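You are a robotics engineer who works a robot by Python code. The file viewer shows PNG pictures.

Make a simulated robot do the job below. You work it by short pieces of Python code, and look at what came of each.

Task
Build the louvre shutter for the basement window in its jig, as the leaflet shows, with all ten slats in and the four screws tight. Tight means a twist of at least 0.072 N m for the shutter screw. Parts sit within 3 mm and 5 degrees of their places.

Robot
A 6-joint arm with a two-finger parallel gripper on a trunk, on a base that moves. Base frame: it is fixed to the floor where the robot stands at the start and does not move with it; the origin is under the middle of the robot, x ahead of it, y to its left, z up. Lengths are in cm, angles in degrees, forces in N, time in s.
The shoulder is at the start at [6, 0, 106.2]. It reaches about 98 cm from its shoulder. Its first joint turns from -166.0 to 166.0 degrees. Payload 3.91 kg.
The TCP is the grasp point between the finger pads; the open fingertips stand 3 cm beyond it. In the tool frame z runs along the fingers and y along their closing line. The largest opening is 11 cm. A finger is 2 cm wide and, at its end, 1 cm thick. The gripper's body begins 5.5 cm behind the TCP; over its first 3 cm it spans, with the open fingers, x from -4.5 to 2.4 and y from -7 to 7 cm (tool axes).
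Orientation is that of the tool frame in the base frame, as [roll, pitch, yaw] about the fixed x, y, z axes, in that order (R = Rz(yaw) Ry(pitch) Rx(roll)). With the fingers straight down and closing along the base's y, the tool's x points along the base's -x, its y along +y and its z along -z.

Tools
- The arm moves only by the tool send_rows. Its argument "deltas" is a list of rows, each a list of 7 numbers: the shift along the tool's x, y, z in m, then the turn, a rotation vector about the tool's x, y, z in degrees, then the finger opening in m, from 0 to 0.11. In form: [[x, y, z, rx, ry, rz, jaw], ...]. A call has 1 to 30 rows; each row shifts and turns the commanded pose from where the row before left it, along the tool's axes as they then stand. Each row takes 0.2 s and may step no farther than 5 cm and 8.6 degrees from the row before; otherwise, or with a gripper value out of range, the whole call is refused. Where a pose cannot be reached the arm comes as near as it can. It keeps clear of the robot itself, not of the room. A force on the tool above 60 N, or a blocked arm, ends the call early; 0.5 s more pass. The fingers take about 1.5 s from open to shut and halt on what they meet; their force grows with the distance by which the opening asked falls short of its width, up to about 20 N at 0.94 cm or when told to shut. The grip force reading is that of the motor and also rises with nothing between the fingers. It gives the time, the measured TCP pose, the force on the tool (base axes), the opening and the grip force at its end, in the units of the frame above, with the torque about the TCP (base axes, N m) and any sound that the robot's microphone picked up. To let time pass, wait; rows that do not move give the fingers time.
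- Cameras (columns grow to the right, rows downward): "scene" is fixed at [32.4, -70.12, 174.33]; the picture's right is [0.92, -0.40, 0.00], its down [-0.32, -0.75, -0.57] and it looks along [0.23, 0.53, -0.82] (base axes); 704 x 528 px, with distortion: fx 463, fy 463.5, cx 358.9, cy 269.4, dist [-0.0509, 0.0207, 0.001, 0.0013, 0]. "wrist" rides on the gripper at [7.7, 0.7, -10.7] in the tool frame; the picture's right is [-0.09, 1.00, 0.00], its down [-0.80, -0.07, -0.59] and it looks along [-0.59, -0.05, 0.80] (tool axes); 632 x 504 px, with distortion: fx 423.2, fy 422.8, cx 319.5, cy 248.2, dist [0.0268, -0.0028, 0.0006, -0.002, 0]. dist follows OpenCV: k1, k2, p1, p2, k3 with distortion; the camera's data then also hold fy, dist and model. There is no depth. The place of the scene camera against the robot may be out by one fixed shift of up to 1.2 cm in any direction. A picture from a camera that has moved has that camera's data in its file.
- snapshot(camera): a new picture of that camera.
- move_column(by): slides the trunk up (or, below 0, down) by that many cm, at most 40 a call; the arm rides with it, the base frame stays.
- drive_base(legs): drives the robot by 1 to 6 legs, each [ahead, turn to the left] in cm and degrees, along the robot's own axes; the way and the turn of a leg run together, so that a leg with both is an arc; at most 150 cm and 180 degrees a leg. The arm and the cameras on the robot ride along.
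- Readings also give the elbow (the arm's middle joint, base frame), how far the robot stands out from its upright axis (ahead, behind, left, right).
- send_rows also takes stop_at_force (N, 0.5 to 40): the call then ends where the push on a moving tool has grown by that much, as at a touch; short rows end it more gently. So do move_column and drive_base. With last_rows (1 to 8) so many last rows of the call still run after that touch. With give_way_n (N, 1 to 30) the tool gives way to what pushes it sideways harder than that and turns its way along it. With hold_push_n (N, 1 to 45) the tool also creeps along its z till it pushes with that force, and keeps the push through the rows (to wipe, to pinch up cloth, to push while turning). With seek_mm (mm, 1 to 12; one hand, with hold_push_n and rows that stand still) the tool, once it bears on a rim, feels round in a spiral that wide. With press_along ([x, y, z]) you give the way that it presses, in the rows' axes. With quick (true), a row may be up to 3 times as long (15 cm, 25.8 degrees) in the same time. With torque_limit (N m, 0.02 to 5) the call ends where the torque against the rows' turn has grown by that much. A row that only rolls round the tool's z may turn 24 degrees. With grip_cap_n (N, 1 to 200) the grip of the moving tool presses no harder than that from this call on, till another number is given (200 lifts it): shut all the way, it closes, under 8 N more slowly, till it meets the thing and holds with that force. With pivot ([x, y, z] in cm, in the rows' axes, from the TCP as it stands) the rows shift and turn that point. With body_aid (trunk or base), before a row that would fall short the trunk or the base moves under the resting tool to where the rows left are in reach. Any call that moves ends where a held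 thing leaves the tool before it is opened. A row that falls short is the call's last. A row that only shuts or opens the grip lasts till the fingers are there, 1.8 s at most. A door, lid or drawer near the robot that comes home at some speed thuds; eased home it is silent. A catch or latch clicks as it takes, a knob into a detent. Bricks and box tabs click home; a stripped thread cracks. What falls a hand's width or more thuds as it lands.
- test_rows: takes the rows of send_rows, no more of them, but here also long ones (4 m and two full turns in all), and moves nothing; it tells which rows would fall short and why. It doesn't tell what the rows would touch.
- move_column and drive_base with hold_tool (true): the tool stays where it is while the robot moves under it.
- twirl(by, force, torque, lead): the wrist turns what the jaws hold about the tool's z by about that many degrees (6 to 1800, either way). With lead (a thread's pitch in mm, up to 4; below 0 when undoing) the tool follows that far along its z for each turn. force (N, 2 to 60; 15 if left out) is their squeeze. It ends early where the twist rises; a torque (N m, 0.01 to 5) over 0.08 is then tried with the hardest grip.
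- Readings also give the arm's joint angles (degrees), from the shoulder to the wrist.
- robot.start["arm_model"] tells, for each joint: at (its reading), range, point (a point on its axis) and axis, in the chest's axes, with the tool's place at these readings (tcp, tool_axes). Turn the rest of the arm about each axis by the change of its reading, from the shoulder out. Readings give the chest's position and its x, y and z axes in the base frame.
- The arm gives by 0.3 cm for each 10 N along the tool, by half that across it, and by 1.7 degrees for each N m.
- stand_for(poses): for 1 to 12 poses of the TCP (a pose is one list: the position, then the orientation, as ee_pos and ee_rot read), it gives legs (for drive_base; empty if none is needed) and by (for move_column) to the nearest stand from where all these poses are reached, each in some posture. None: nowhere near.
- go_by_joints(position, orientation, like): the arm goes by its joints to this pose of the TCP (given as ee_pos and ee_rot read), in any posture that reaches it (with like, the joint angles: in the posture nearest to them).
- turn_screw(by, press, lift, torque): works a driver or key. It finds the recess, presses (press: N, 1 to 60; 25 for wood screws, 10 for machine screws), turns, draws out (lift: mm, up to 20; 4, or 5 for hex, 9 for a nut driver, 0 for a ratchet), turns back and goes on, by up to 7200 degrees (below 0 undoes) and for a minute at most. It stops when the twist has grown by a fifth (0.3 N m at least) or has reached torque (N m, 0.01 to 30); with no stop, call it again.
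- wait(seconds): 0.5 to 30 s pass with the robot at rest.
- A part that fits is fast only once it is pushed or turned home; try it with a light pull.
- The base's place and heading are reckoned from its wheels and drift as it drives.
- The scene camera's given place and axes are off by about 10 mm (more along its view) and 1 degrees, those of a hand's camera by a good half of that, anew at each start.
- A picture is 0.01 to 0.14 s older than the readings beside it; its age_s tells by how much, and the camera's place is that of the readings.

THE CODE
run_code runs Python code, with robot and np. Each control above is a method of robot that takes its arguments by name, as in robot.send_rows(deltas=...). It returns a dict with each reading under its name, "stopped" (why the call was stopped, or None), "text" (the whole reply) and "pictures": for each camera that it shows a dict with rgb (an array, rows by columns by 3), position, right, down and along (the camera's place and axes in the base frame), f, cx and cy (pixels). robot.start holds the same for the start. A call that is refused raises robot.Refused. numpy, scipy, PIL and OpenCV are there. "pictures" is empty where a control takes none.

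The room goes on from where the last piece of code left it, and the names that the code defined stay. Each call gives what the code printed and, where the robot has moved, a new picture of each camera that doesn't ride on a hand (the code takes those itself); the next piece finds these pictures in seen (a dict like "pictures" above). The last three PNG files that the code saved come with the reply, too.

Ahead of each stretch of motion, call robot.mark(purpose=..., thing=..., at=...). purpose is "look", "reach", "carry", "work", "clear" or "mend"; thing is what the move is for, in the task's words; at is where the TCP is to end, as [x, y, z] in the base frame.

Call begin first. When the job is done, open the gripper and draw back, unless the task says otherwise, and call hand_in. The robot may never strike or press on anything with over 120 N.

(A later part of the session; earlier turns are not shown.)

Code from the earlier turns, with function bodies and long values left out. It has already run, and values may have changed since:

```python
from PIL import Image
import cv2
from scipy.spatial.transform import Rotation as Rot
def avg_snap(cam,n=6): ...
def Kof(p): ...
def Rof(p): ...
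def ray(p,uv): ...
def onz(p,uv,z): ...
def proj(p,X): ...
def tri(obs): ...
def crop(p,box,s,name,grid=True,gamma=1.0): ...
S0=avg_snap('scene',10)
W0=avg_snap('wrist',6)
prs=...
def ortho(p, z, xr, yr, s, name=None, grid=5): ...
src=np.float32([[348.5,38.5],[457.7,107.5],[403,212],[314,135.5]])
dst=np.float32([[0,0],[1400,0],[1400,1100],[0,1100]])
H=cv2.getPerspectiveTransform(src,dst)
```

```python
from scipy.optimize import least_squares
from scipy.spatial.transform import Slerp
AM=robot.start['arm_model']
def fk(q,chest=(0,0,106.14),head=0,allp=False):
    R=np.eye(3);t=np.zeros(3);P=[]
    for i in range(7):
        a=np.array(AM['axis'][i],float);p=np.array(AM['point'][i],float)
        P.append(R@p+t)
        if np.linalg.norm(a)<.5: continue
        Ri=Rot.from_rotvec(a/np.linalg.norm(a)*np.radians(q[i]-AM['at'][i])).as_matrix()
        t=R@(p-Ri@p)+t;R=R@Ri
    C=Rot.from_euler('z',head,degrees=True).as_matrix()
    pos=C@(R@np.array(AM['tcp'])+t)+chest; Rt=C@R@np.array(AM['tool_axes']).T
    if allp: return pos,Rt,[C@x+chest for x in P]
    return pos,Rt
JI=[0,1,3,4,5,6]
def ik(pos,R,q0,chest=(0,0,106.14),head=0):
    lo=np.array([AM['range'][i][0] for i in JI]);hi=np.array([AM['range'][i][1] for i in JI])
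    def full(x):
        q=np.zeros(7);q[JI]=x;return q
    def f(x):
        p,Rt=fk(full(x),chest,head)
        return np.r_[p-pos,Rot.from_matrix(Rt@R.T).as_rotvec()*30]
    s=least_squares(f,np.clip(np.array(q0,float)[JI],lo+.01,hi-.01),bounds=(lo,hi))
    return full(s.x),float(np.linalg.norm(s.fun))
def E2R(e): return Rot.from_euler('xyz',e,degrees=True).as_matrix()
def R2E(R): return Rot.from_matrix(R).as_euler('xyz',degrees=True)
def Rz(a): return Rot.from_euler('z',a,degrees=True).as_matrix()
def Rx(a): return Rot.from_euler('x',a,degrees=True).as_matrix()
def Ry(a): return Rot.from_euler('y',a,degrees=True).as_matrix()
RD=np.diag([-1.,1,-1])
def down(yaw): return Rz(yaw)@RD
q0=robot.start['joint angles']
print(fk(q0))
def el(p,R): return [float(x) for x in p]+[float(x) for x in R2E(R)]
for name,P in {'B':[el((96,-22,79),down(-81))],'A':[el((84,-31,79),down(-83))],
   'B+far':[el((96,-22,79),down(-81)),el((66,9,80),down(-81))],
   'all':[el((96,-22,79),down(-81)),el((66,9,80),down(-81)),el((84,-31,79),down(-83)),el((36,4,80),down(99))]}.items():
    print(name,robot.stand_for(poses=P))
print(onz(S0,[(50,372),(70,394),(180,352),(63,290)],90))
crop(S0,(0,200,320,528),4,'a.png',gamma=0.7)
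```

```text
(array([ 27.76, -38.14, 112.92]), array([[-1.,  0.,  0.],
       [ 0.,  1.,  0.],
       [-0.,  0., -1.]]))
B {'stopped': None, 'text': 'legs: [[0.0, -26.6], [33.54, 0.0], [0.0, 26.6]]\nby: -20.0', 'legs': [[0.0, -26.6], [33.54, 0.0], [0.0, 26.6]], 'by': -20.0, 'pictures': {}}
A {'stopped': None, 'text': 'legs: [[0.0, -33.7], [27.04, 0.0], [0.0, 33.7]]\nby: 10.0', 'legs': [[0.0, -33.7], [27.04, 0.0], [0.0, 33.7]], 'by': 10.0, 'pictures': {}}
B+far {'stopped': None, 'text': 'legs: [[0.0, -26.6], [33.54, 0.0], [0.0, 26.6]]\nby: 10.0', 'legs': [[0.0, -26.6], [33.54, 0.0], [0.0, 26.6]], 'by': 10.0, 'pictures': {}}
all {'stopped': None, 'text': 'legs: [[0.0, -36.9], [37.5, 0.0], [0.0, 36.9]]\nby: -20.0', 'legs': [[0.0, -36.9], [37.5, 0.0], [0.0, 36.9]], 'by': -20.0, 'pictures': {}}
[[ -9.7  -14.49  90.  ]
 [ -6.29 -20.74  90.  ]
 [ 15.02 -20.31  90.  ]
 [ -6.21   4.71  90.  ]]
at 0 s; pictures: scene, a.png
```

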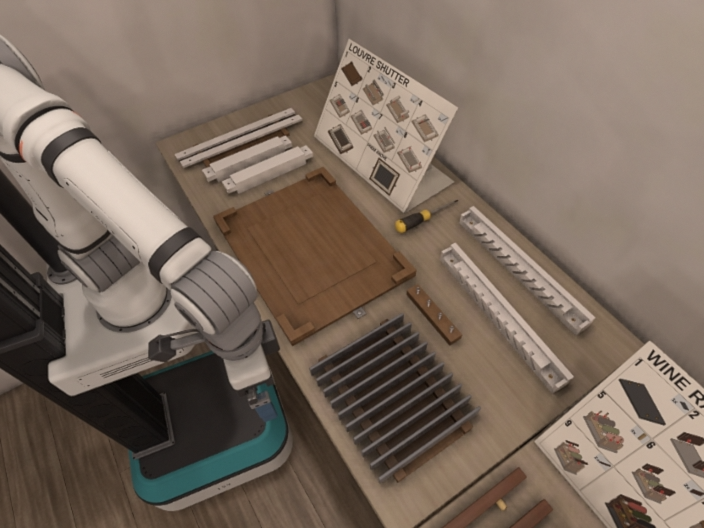

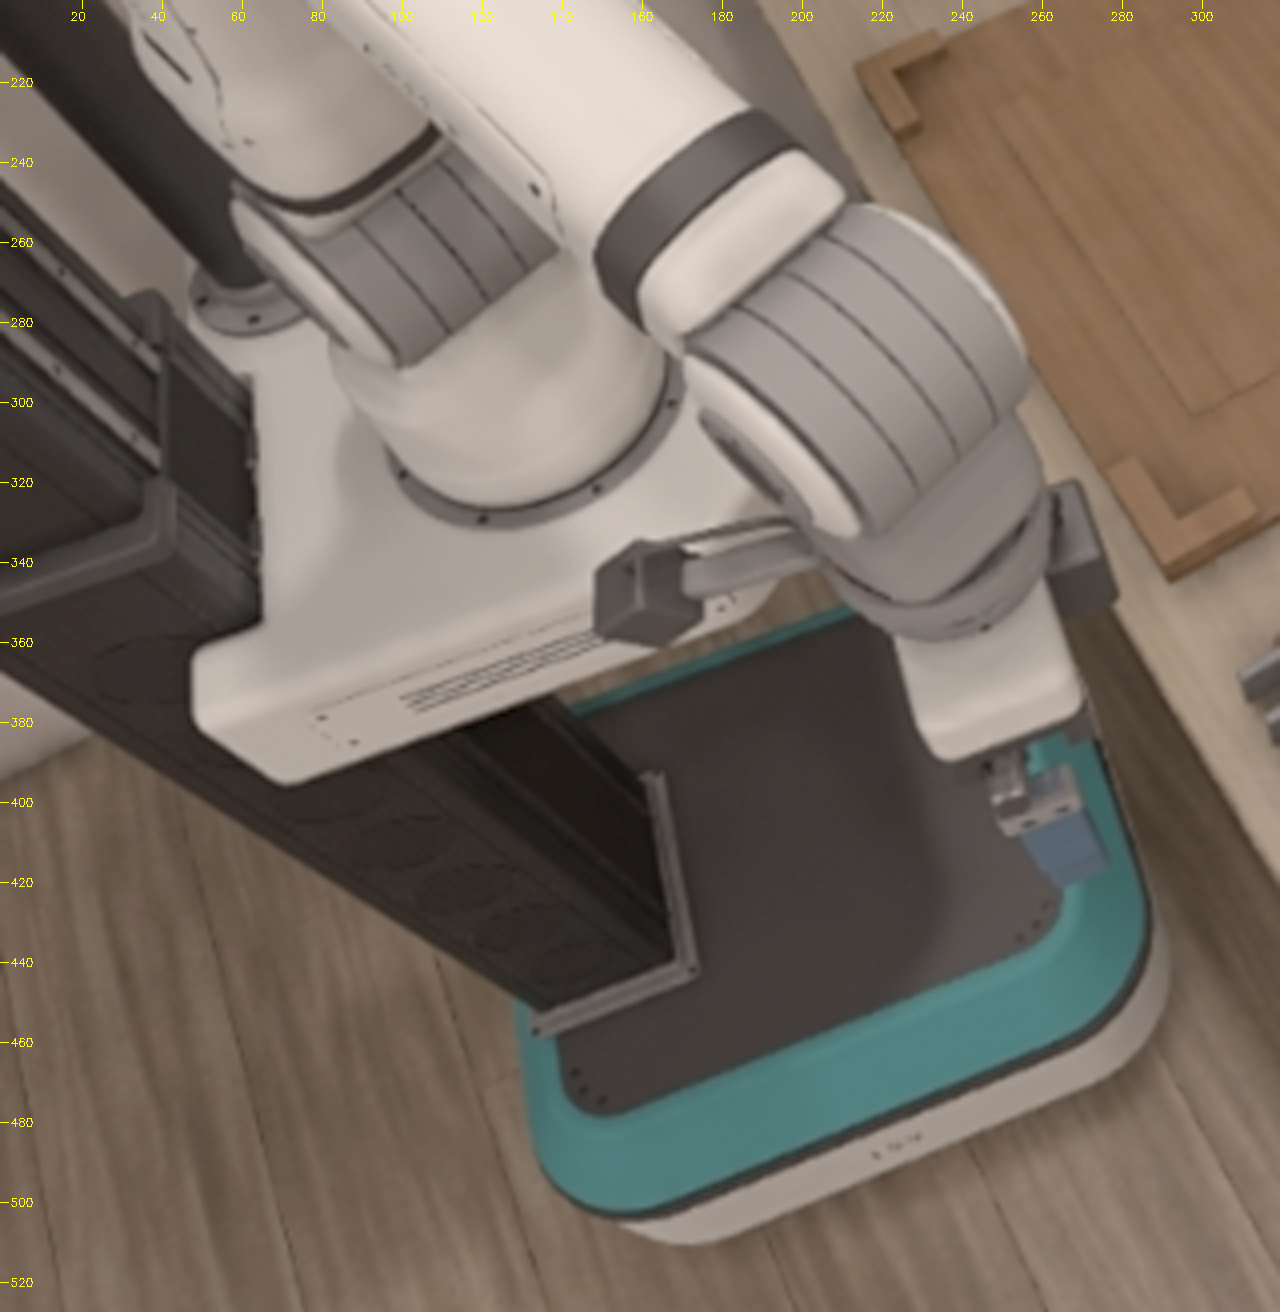

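```python
ST={'r':robot.start}
LOG=[]
def upd(r,show=True):
    ST['r']=r; LOG.append({k:v for k,v in r.items() if k!='pictures'})
    if show:
        print('pos',r['ee_pos'],'rot',r['ee_rot'],'F',r['contact_force'],'T',r['wrist_torque'],'gap',r['finger_gap'],'gf',r['finger_force'],'stop',r['stopped'])
        known=('t:','ee_pos','ee_rot','contact_force','wrist_torque','finger_gap','finger_force','joint angles','elbow','trunk travel','robot x','stands out','chest')
        for l in r['text'].split('\n'):
            if not l.startswith(known): print('   >',l)
    return r
def cur():
    r=ST['r']; return np.array(r['ee_pos'],float),E2R(r['ee_rot'])
JAW={'v':11.0}
def plan(wps,v=4.0,w=7.0,blend=3.0,start=None,ease=True,jaw0=None):
    """wps: list of (pos,R,jaw cm or None). returns list of (pos,R,jaw) samples, one per row"""
    p0,R0=start if start is not None else cur()
    P=[np.array(p0,float)];Rs=[R0];J=[JAW['v'] if jaw0 is None else jaw0]
    for wp in wps:
        P.append(np.array(wp[0],float) if wp[0] is not None else P[-1]);Rs.append(wp[1] if wp[1] is not None else Rs[-1]);J.append(wp[2] if len(wp)>2 and wp[2] is not None else J[-1])
    dp=[P[0]];dq=[Rot.from_matrix(Rs[0])];dj=[J[0]];T=[0.]
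    for i in range(len(P)-1):
        vi=wps[i][3] if len(wps[i])>3 else v
        rv=Rot.from_matrix(Rs[i].T@Rs[i+1]).as_rotvec()
        d=max(np.linalg.norm(P[i+1]-P[i])/vi,np.degrees(np.linalg.norm(rv))/w,1e-3)
        n=max(2,int(d*20))
        for k in range(1,n+1):
            s=k/n;dp.append(P[i]+s*(P[i+1]-P[i]));dq.append(Rot.from_matrix(Rs[i])*Rot.from_rotvec(rv*s));dj.append(J[i]+s*(J[i+1]-J[i]));T.append(T[-1]+d/n)
    T=np.array(T);dp=np.array(dp);dj=np.array(dj);Q=np.array([q.as_quat() for q in dq])
    for i in range(1,len(Q)):
        if Q[i]@Q[i-1]<0:Q[i]*=-1
    D=np.c_[dp,Q,dj]
    h=(blend/2 if ease else 0)   # moving average over +-h rows: rounds corners, eases ends
    n=int(np.ceil(T[-1]+2*h-1e-6));out=[]
    n=max(n,1)
    for k in range(1,n+1):
        t=-h+(T[-1]+2*h)*k/n
        ts=np.clip(t+np.linspace(-h,h,21),0,T[-1])
        x=np.array([np.interp(ts,T,D[:,c]).mean() for c in range(8)])
        out.append((x[:3],Rot.from_quat(x[3:7]).as_matrix(),x[7]))
    return (P[0],Rs[0]),out
def torows(st,samples):
    p,R=st;rows=[]
    for P,Rn,j in samples:
        d=R.T@(P-p)/100;rv=np.degrees(Rot.from_matrix(R.T@Rn).as_rotvec())
        rows.append([*map(float,d),*map(float,rv),float(np.clip(j/100,0,0.11))]);p,R=P,Rn
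    return rows
def chestnow():
    r=ST['r'];return np.array(r['chest position'],float),np.degrees(np.arctan2(r['chest axes'][0][1],r['chest axes'][0][0]))
def check(samples,q=None,chest=None,head=None,verbose=False):
    c,h=chestnow()
    if chest is not None:c,h=np.array(chest,float),head
    q=ST['r']['joint angles'] if q is None else q;Qs=[];worst=0
    for P,R,j in samples:
        q,e=ik(P,R,q,c,h);Qs.append(q);worst=max(worst,e)
    Qs=np.array(Qs)
    if verbose: print(Qs)
    print('rows',len(samples),'ik worst %.2f'%worst,'qmin',Qs.min(0).round(),'qmax',Qs.max(0).round(),'maxstep',np.abs(np.diff(Qs,axis=0)).max(0).round() if len(Qs)>1 else '')
    return Qs
def go(wps,v=4.0,w=7.0,blend=2.0,ease=True,dry=False,show=True,**kw):
    st,s=plan(wps,v,w,blend,ease=ease)
    rows=torows(st,s)
    if dry:
        check(s); print(robot.test_rows(deltas=rows[:30])['text']); return s
    for i in range(0,len(rows),30):
        r=robot.send_rows(deltas=rows[i:i+30],**kw)
        JAW['v']=s[min(i+29,len(s)-1)][2]
        if r['stopped']: break
    upd(r,show);ST['target']=s[-1]
    return r
VIEWS={}
def wsnap(name,n=3):
    p=avg_snap('wrist',n);p['tcp']=cur();p['base']=ST['r']['robot x, y, heading'];p['gap']=ST['r']['finger_gap'];VIEWS[name]=p
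    return p
W0['tcp']=cur();W0['base']=robot.start['robot x, y, heading'];W0['gap']=11;VIEWS['w0']=W0
p,R=cur()
HEt=R.T@(W0['position']-p);HER=Rof(W0)@R
print(HEt,HER)
# leaflet plane
bl,br=onz(S0,[(314,135.5),(403,212)],75.5)
ex=(br-bl)/np.linalg.norm(br-bl);nb=np.array([-ex[1],ex[0],0])
def f(x):
    up=np.cos(x[0])*np.array([0,0,1])+np.sin(x[0])*nb
    return (proj(S0,[bl+up*x[1],br+up*x[1]])-[[348.5,38.5],[457.7,107.5]]).ravel()
s=least_squares(f,[.3,30]);print(np.degrees(s.x[0]),s.x[1],s.fun,nb,np.linalg.norm(br-bl))
up=np.cos(s.x[0])*np.array([0,0,1])+np.sin(s.x[0])*nb;LH=s.x[1]
LEAF=(bl,br,up,LH)
print(bl+up*LH,br+up*LH)
```

```text
[  7.77   0.68 -10.9 ] [[-0.09  1.    0.  ]
 [-0.8  -0.07 -0.59]
 [-0.59 -0.05  0.8 ]]
28.78464190537542 31.813829340657573 [ 0.73 -0.75 -0.69  0.58] [0.96 0.27 0.  ] 43.35829023557281
[ 82.11  52.53 103.38] [ 93.92  10.81 103.38]
at 0 s; pictures: none, as the robot has not moved
```

```python
tgt=(bl+br)/2+up*19
nrm=np.cross(ex,up);nrm*=np.sign(nrm[2])
Rl=Rz(15.8+2)@Ry(-38)@RD
camp=tgt+nrm*35
pl=camp-Rl@HEt
print(pl,R2E(Rl))
robot.mark(purpose='look',thing='leaflet',at=[float(x) for x in pl])
go([((39,2,113),Rz(9)@RD)])
p=wsnap('jig0');crop(p,(0,0,632,330),2,'a.png')
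print(p['tcp'][1].T@(p['position']-p['tcp'][0]))
go([(pl,Rl)])
p=wsnap('leaf');print(p['tcp'][1].T@(p['position']-p['tcp'][0]))
Image.fromarray(p['rgb'][:330][::-1,::-1]).resize((1580,825),Image.BICUBIC).save('b.png')
```

```text
[ 64.99  24.91 105.2 ] [-180.    38.  -162.2]
pos [39.1, 2.29, 112.97] rot [-179.8, -0.1, -171.1] F [-0.1, -0.6, -0.1] T [0.01, -0.02, 0.01] gap 11.0 gf 0.1 stop None
   > joints allow a turn about the tool's z of: [170.0, -160.0]
[  7.79   0.64 -10.68]
pos [64.7, 24.8, 105.13] rot [180.0, 38.2, -161.9] F [0.1, -0.2, 0.3] T [0.04, 0.03, 0.0] gap 11.0 gf 0.2 stop None
   > joints allow a turn about the tool's z of: [150.0, -190.0]
[  7.71   0.78 -10.77]
at 6 s; pictures: scene, a.png, b.png
```

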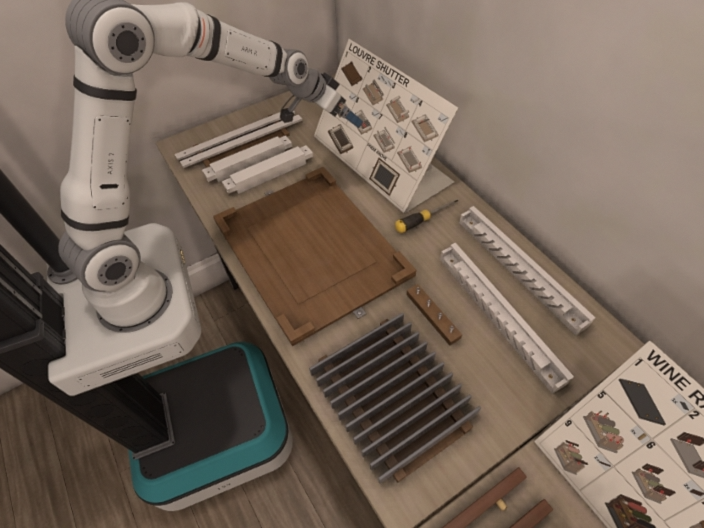

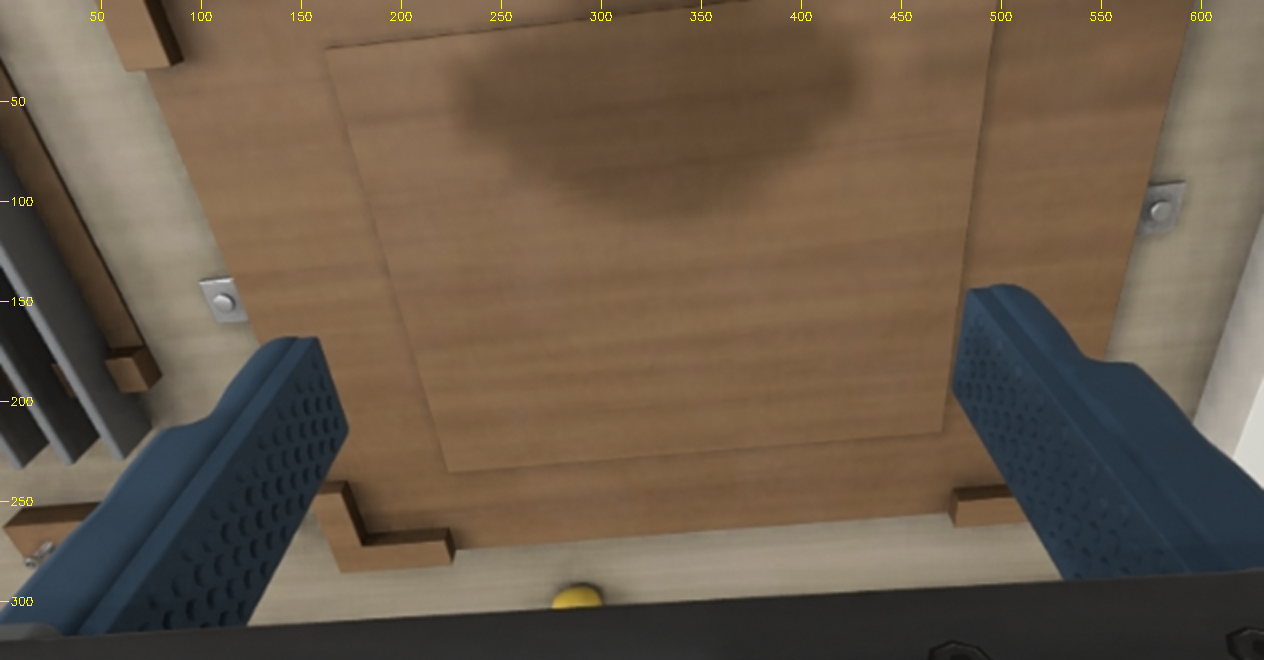

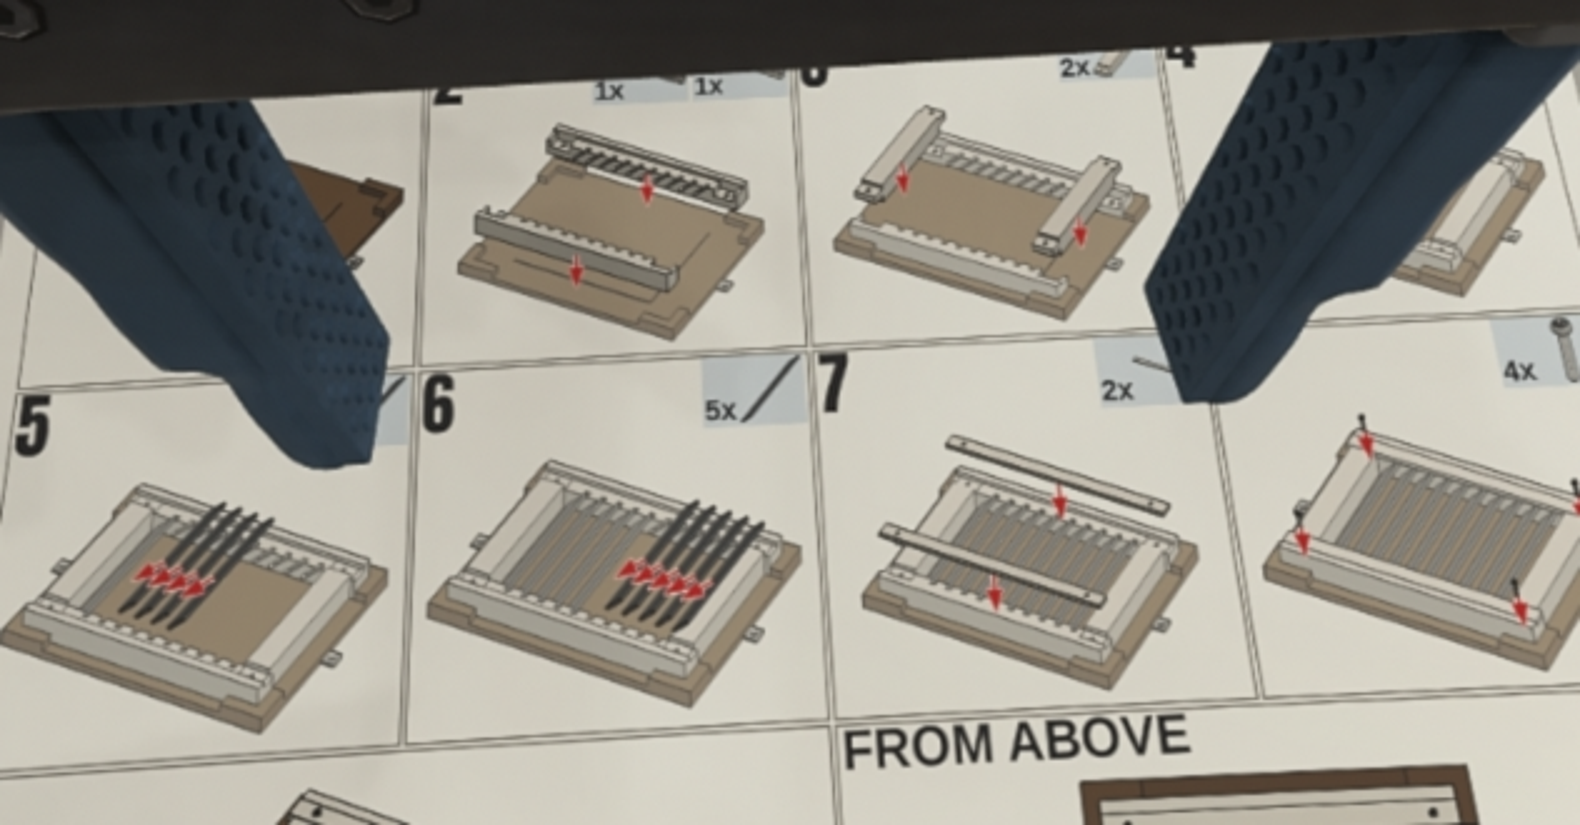

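```python
p=wsnap('leaf',10)
fl=np.ascontiguousarray(p['rgb'][:330][::-1,::-1])
crop(fl,(170,25,470,145),5,'a.png',grid=False)
crop(fl,(0,175,330,300),5,'b.png',grid=False)
crop(fl,(330,120,632,330),5,'c.png',grid=False)
```

```text
at 6 s; pictures: a.png, b.png, c.png
```

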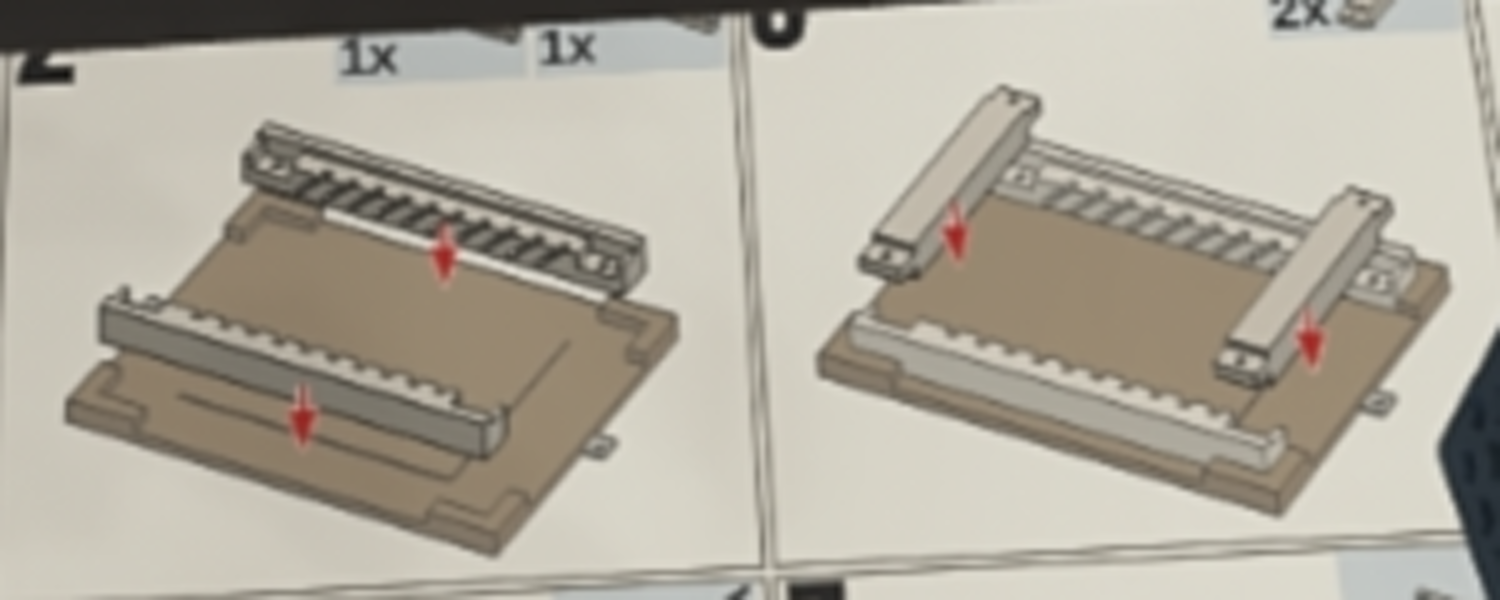

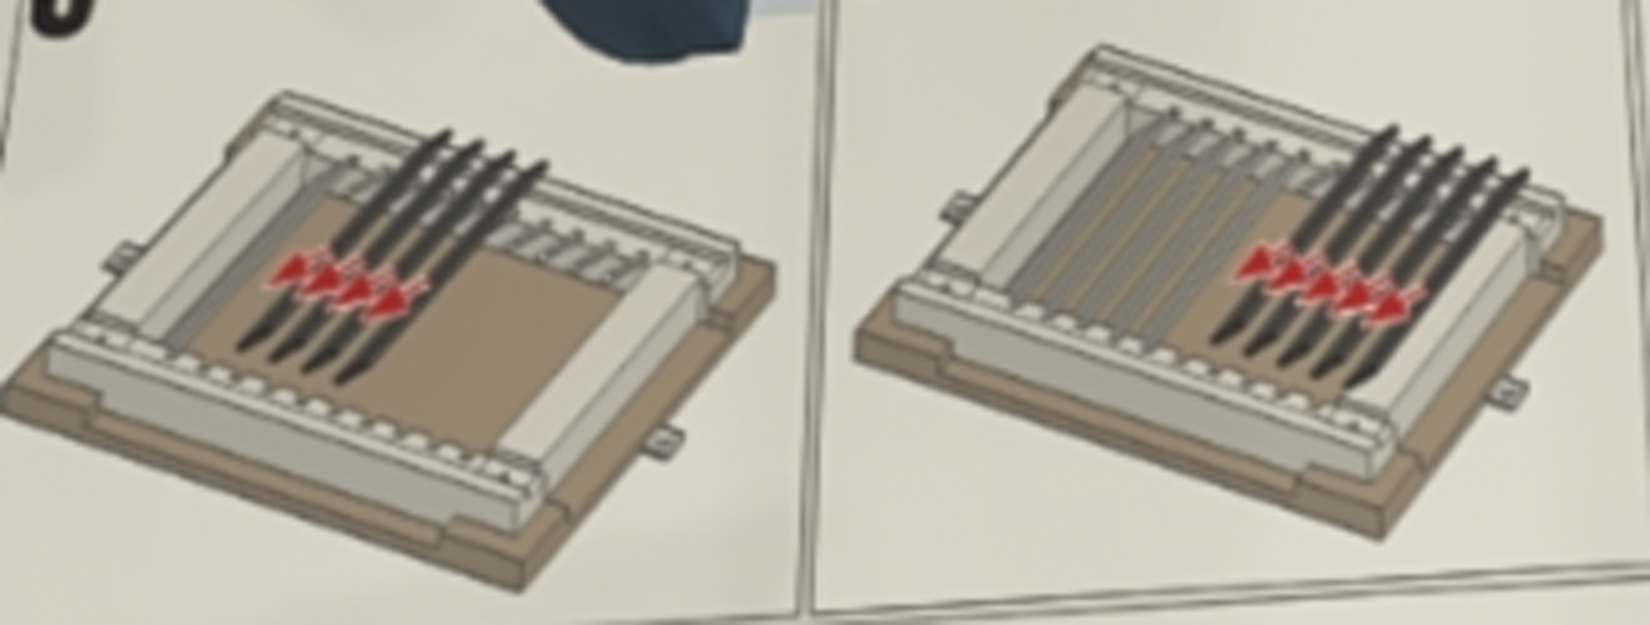

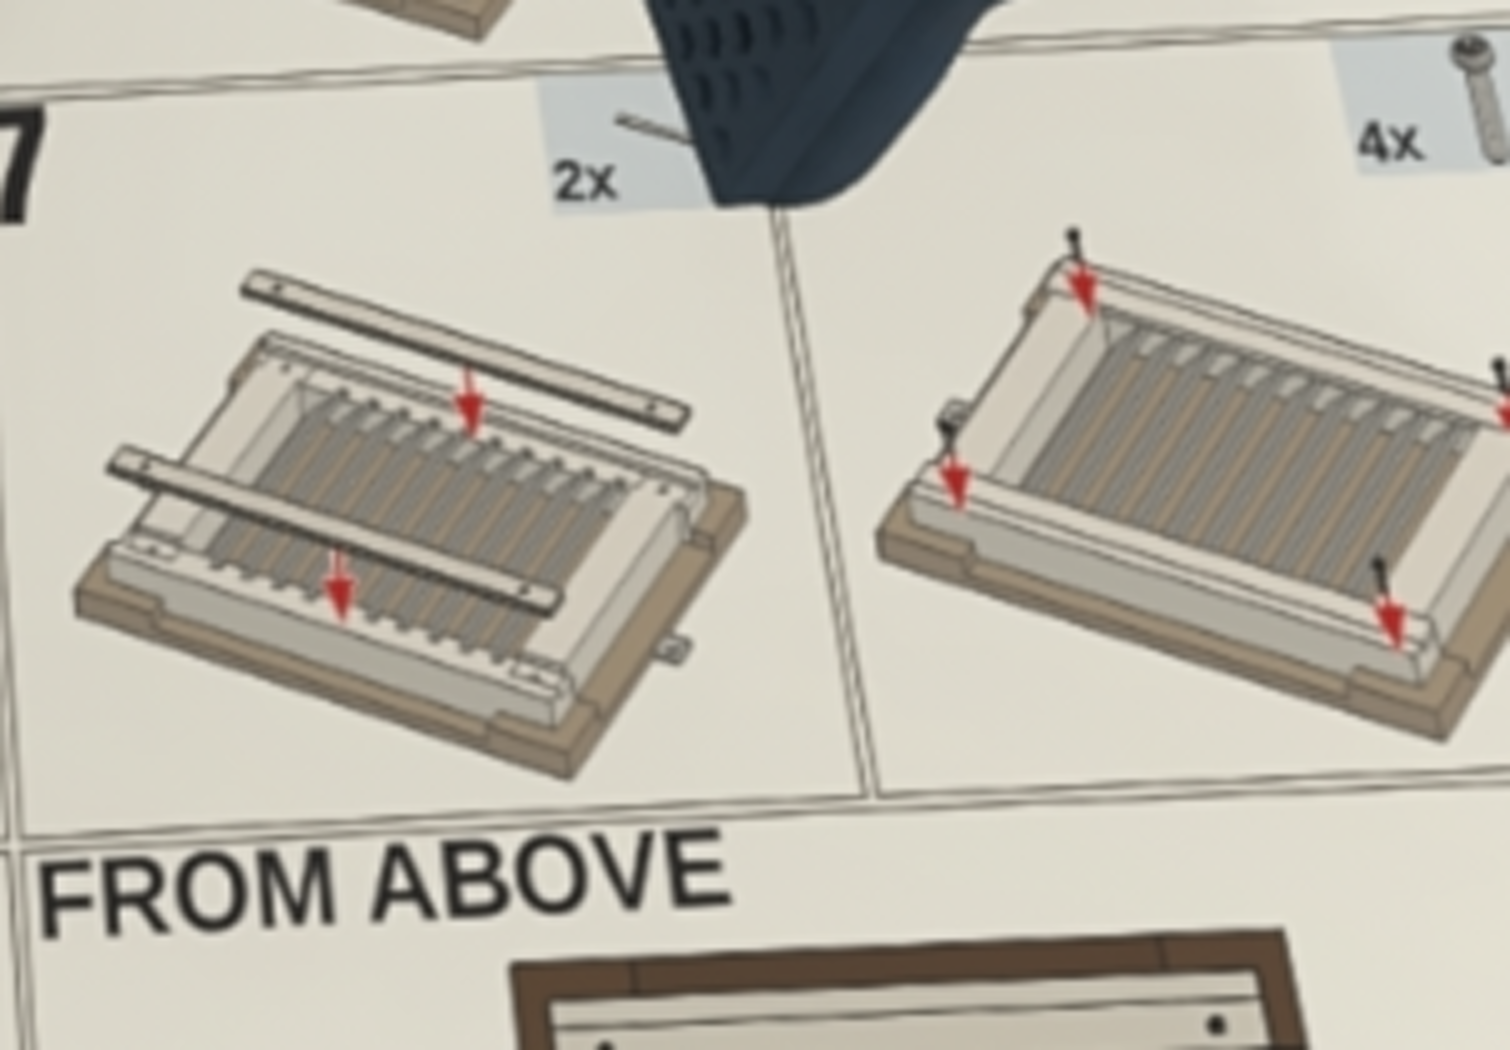

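```python
np.set_printoptions(precision=4)
for i in range(3):
    r=robot.snapshot(camera='wrist');p=r['pictures']['wrist'];print(p['position'],p['along'],p['right'],list(r.keys()))
p=robot.start['pictures']['wrist'];print(p['position'],p['along'],W0['position'],W0['along'])
for k,p in VIEWS.items():
    print(k,p['tcp'][1].T@(p['position']-p['tcp'][0]),(Rof(p)@p['tcp'][1]).ravel())
for r in LOG:
    a,b=fk(r['joint angles'],r['chest position']);print(r['ee_pos'],a,R2E(b),r['ee_rot'],r['chest position'],r['robot x, y, heading'],r['chest axes'])
print(ST['r']['text'])
```

```text
[ 52.37  21.59 108.83] [ 0.9308  0.2501 -0.2664] [-0.2449  0.9681  0.0531] ['stopped', 'text', 'taken', 'pictures']
[ 52.37  21.59 108.83] [ 0.9308  0.2501 -0.2664] [-0.2449  0.9681  0.0531] ['stopped', 'text', 'taken', 'pictures']
[ 52.37  21.59 108.83] [ 0.9308  0.2501 -0.2664] [-0.2449  0.9681  0.0531] ['stopped', 'text', 'taken', 'pictures']
[ 20.04 -37.55 123.75] [ 0.5923 -0.0529 -0.8039] [ 20.04 -37.55 123.75] [ 0.5923 -0.0529 -0.8039]
w0 [  7.77     0.679  -10.8988] [-0.0882  0.9961  0.0022 -0.8008 -0.0697 -0.5948 -0.5923 -0.0543  0.8038]
jig0 [  7.787    0.6428 -10.6787] [-0.0878  0.9961 -0.0004 -0.8017 -0.071  -0.5936 -0.5913 -0.0517  0.8048]
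leaf [  7.7057   0.7795 -10.7721] [-0.0863  0.9963  0.0003 -0.8015 -0.0691 -0.5939 -0.5916 -0.0515  0.8045]
[39.1, 2.29, 112.97] [ 39.1513   2.2626 112.9134] [-179.7382   -0.0196 -171.1723] [-179.8, -0.1, -171.1] [0.02, 0.04, 106.14] [-0.24, 0.13, 0.0] [[1.0, 0.0, -0.0002], [0.0, 1.0, 0.0], [0.0002, 0.0, 1.0]]
[64.7, 24.8, 105.13] [ 64.5997  24.9961 105.1666] [-179.9523   38.1606 -161.7495] [180.0, 38.2, -161.9] [0.02, 0.03, 106.14] [-0.24, 0.13, 0.0] [[1.0, 0.0, -0.0002], [0.0, 1.0, 0.0], [0.0002, 0.0, 1.0]]
t: 5.7
ee_pos: [64.7, 24.8, 105.13]
ee_rot: [180.0, 38.2, -161.9]
contact_force: [0.1, -0.2, 0.3]
wrist_torque: [0.04, 0.03, 0.0]
finger_gap: 11.0
finger_force: 0.2
joint angles: [-24.3, 23.9, 0.0, 104.3, -15.5, 14.3, 19.8]
elbow: [24.03, 8.2, 141.14]
joints allow a turn about the tool's z of: [150.0, -190.0]
trunk travel left (down, up): [-48.7, 12.3]
robot x, y, heading: [-0.24, 0.13, 0.0]
stands out: [69.1, 26.0, 32.0, 26.3]
chest position: [0.02, 0.03, 106.14]
chest axes: [[1.0, 0.0, -0.0002], [0.0, 1.0, 0.0], [0.0002, 0.0, 1.0]]
at 6 s; pictures: none, as the robot has not moved
```

```python
np.set_printoptions(precision=2)
J0=VIEWS['jig0']
crop(J0,(30,0,250,300),5,'a.png')
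crop(J0,(440,0,632,300),5,'b.png')
crop(W0,(430,60,632,300),5,'c.png')
print(tri([(W0,(604,83.5)),(J0,(84,33))]))
```

```text
(array([ 35.42, -15.08,  87.55]), [3.2386046306433656, 3.2386046306433554])
at 6 s; pictures: a.png, b.png, c.png
```

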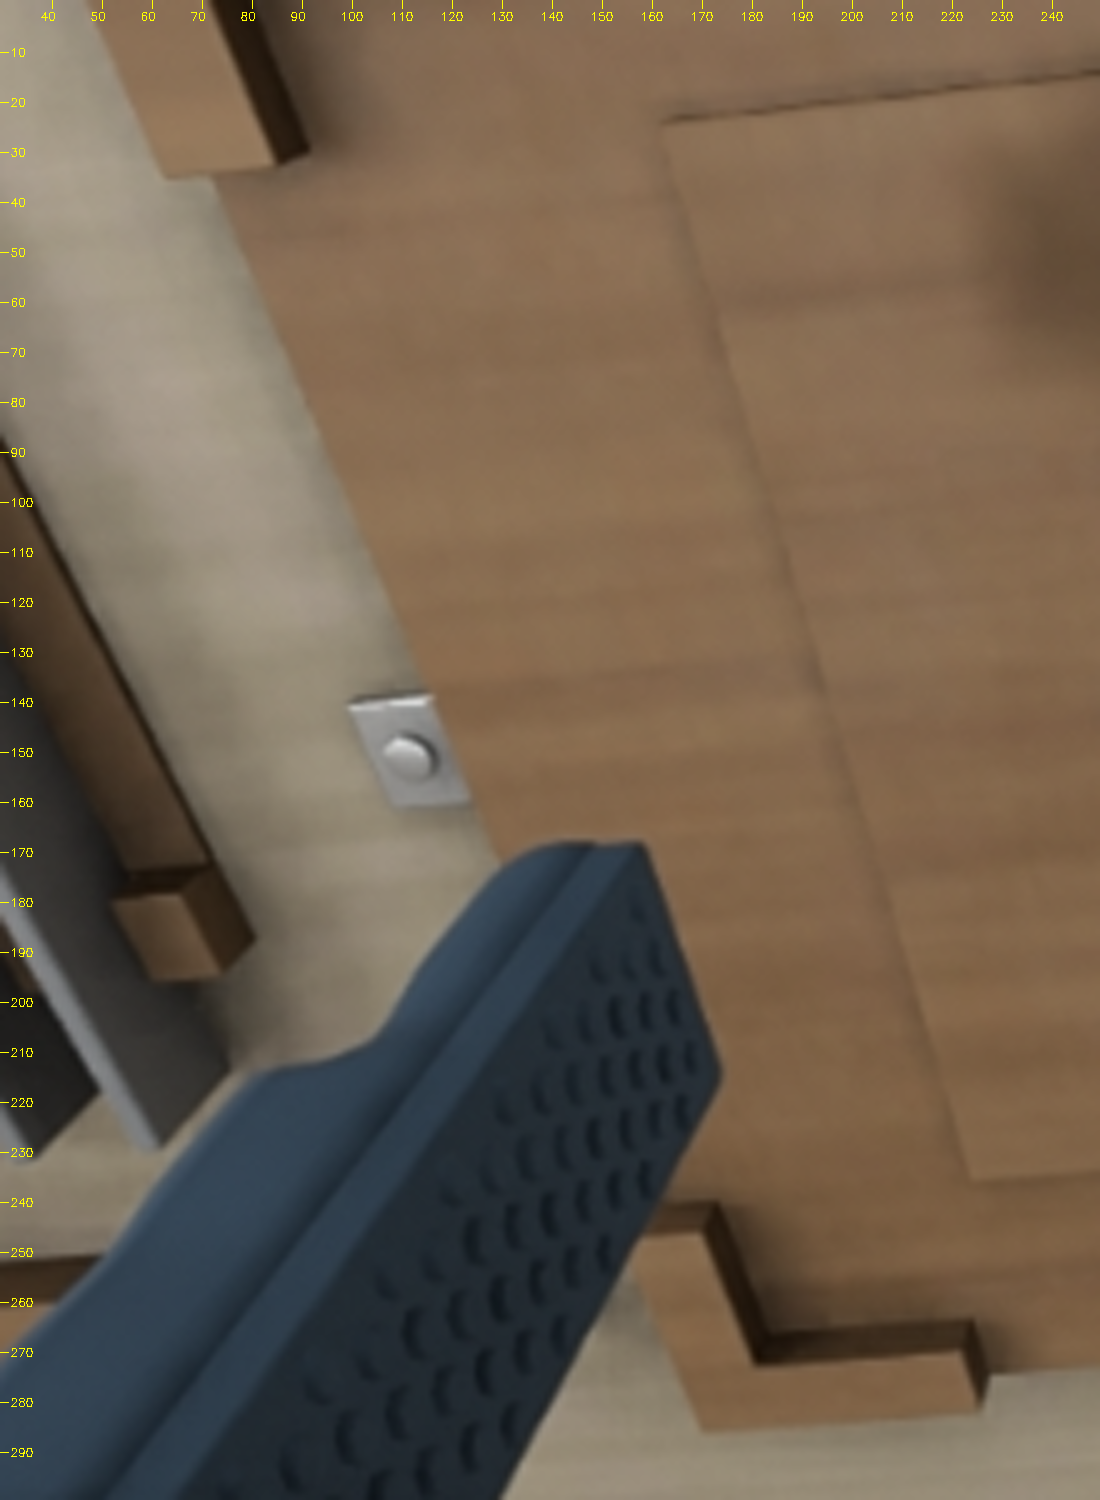

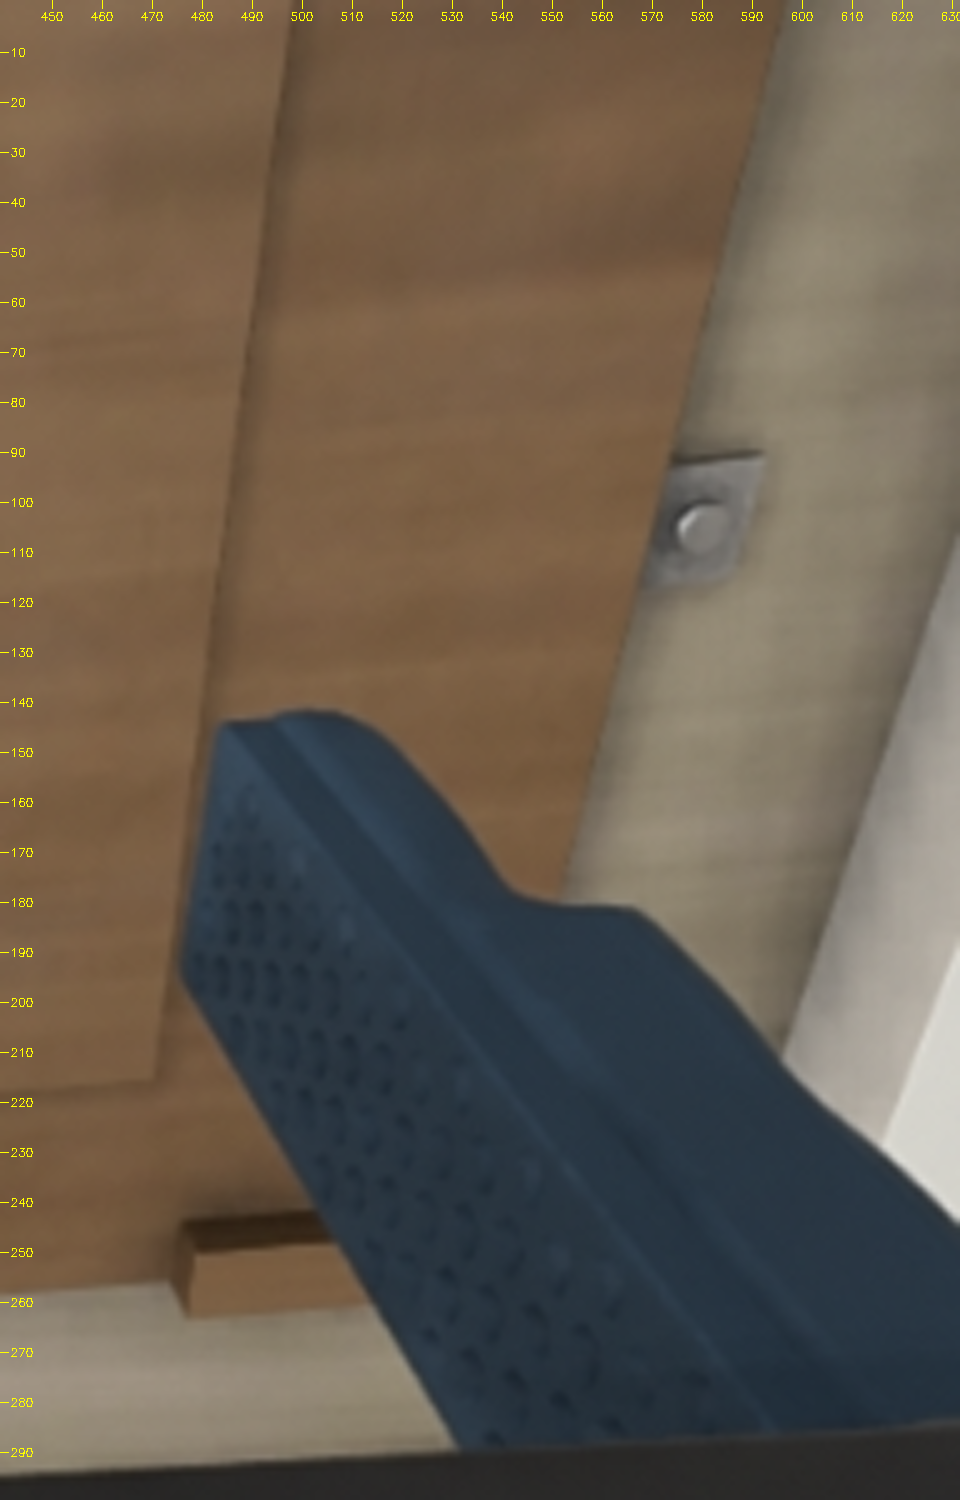

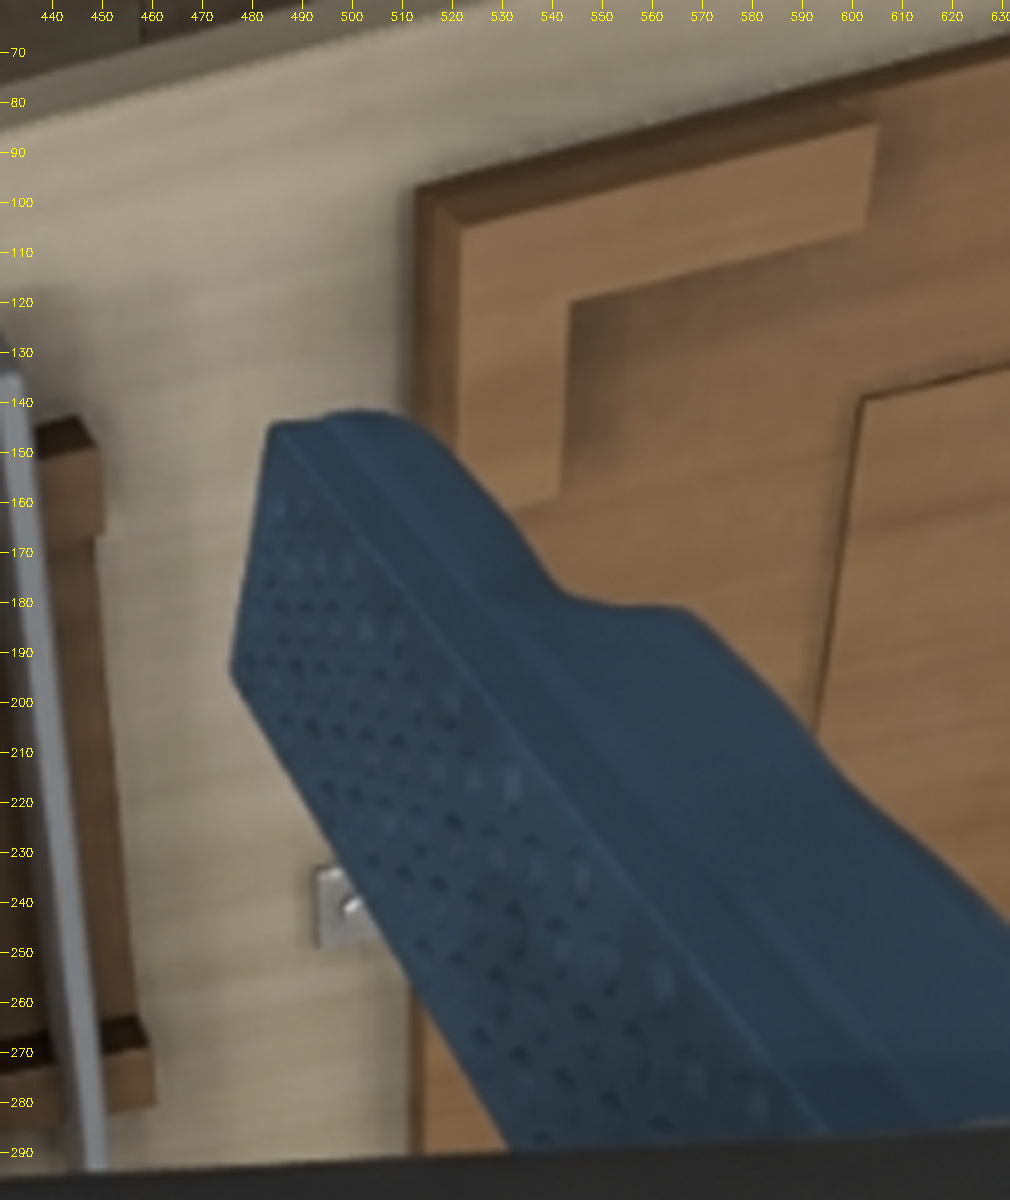

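```python
for k,(a,b) in {'L end inner top':((541.3,159),(84.7,32.7)),'pad corner':((602.3,139.5),(162,24.3)),'tab':((493.3,233.8),(99,140.8)),'tab2':((493.3,249.3),(108.3,161)),'rack':((460.5,280.3),(73,195.3))}.items():
    print(k,*tri([(W0,a),(J0,b)]))
p,R=W0['tcp']
print(proj(W0,[p+R@np.array(x) for x in [(1,5.5,3),(-1,5.5,3),(1,-5.5,3),(-1,-5.5,3)]]))
```

```text
L end inner top [ 39.52 -17.28  84.7 ] [0.27026221182514765, 0.2702622118251612]
pad corner [ 38.57 -11.22  83.55] [0.24456368145045038, 0.24456368145044338]
tab [ 49.91 -19.6   82.41] [0.23626257668716122, 0.2362625766871668]
tab2 [ 52.18 -19.23  82.37] [0.299847308455371, 0.2998473084553866]
rack [ 55.73 -23.13  83.71] [0.22829265235470814, 0.22829265235470442]
[[473.84 157.81]
 [467.01 206.67]
 [167.86 182.08]
 [183.3  227.54]]
at 6 s; pictures: none, as the robot has not moved
```

```python
S1=avg_snap('scene',10)
ortho(S1,84,(20,105),(-75,70),10,'a.png')
for k,uv,z in [('B1',(470.7,222.3),84),('B2',(572.7,319),84),('A1',(451.3,260.3),84),('A2',(550,375.7),84),('tab',(359,312.6),82.5),('pad',(297.7,303),83.55),('drv',(400,226),83.5),('tip',(457,200.3),82.5)]:
    print(k,onz(S0,[uv],z))
crop(S1,(30,200,230,420),6,'b.png',gamma=.8)
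```

```text
B1 [[89.59 -9.98 84.  ]]
B2 [[ 95.87 -43.43  84.  ]]
A1 [[ 78.93 -18.54  84.  ]]
A2 [[ 83.04 -52.36  84.  ]]
tab [[ 53.07 -22.2   82.5 ]]
pad [[ 40.99 -14.93  83.55]]
drv [[72.54 -3.57 83.5 ]]
tip [[91.22 -0.76 82.5 ]]
at 6 s; pictures: a.png, b.png
```

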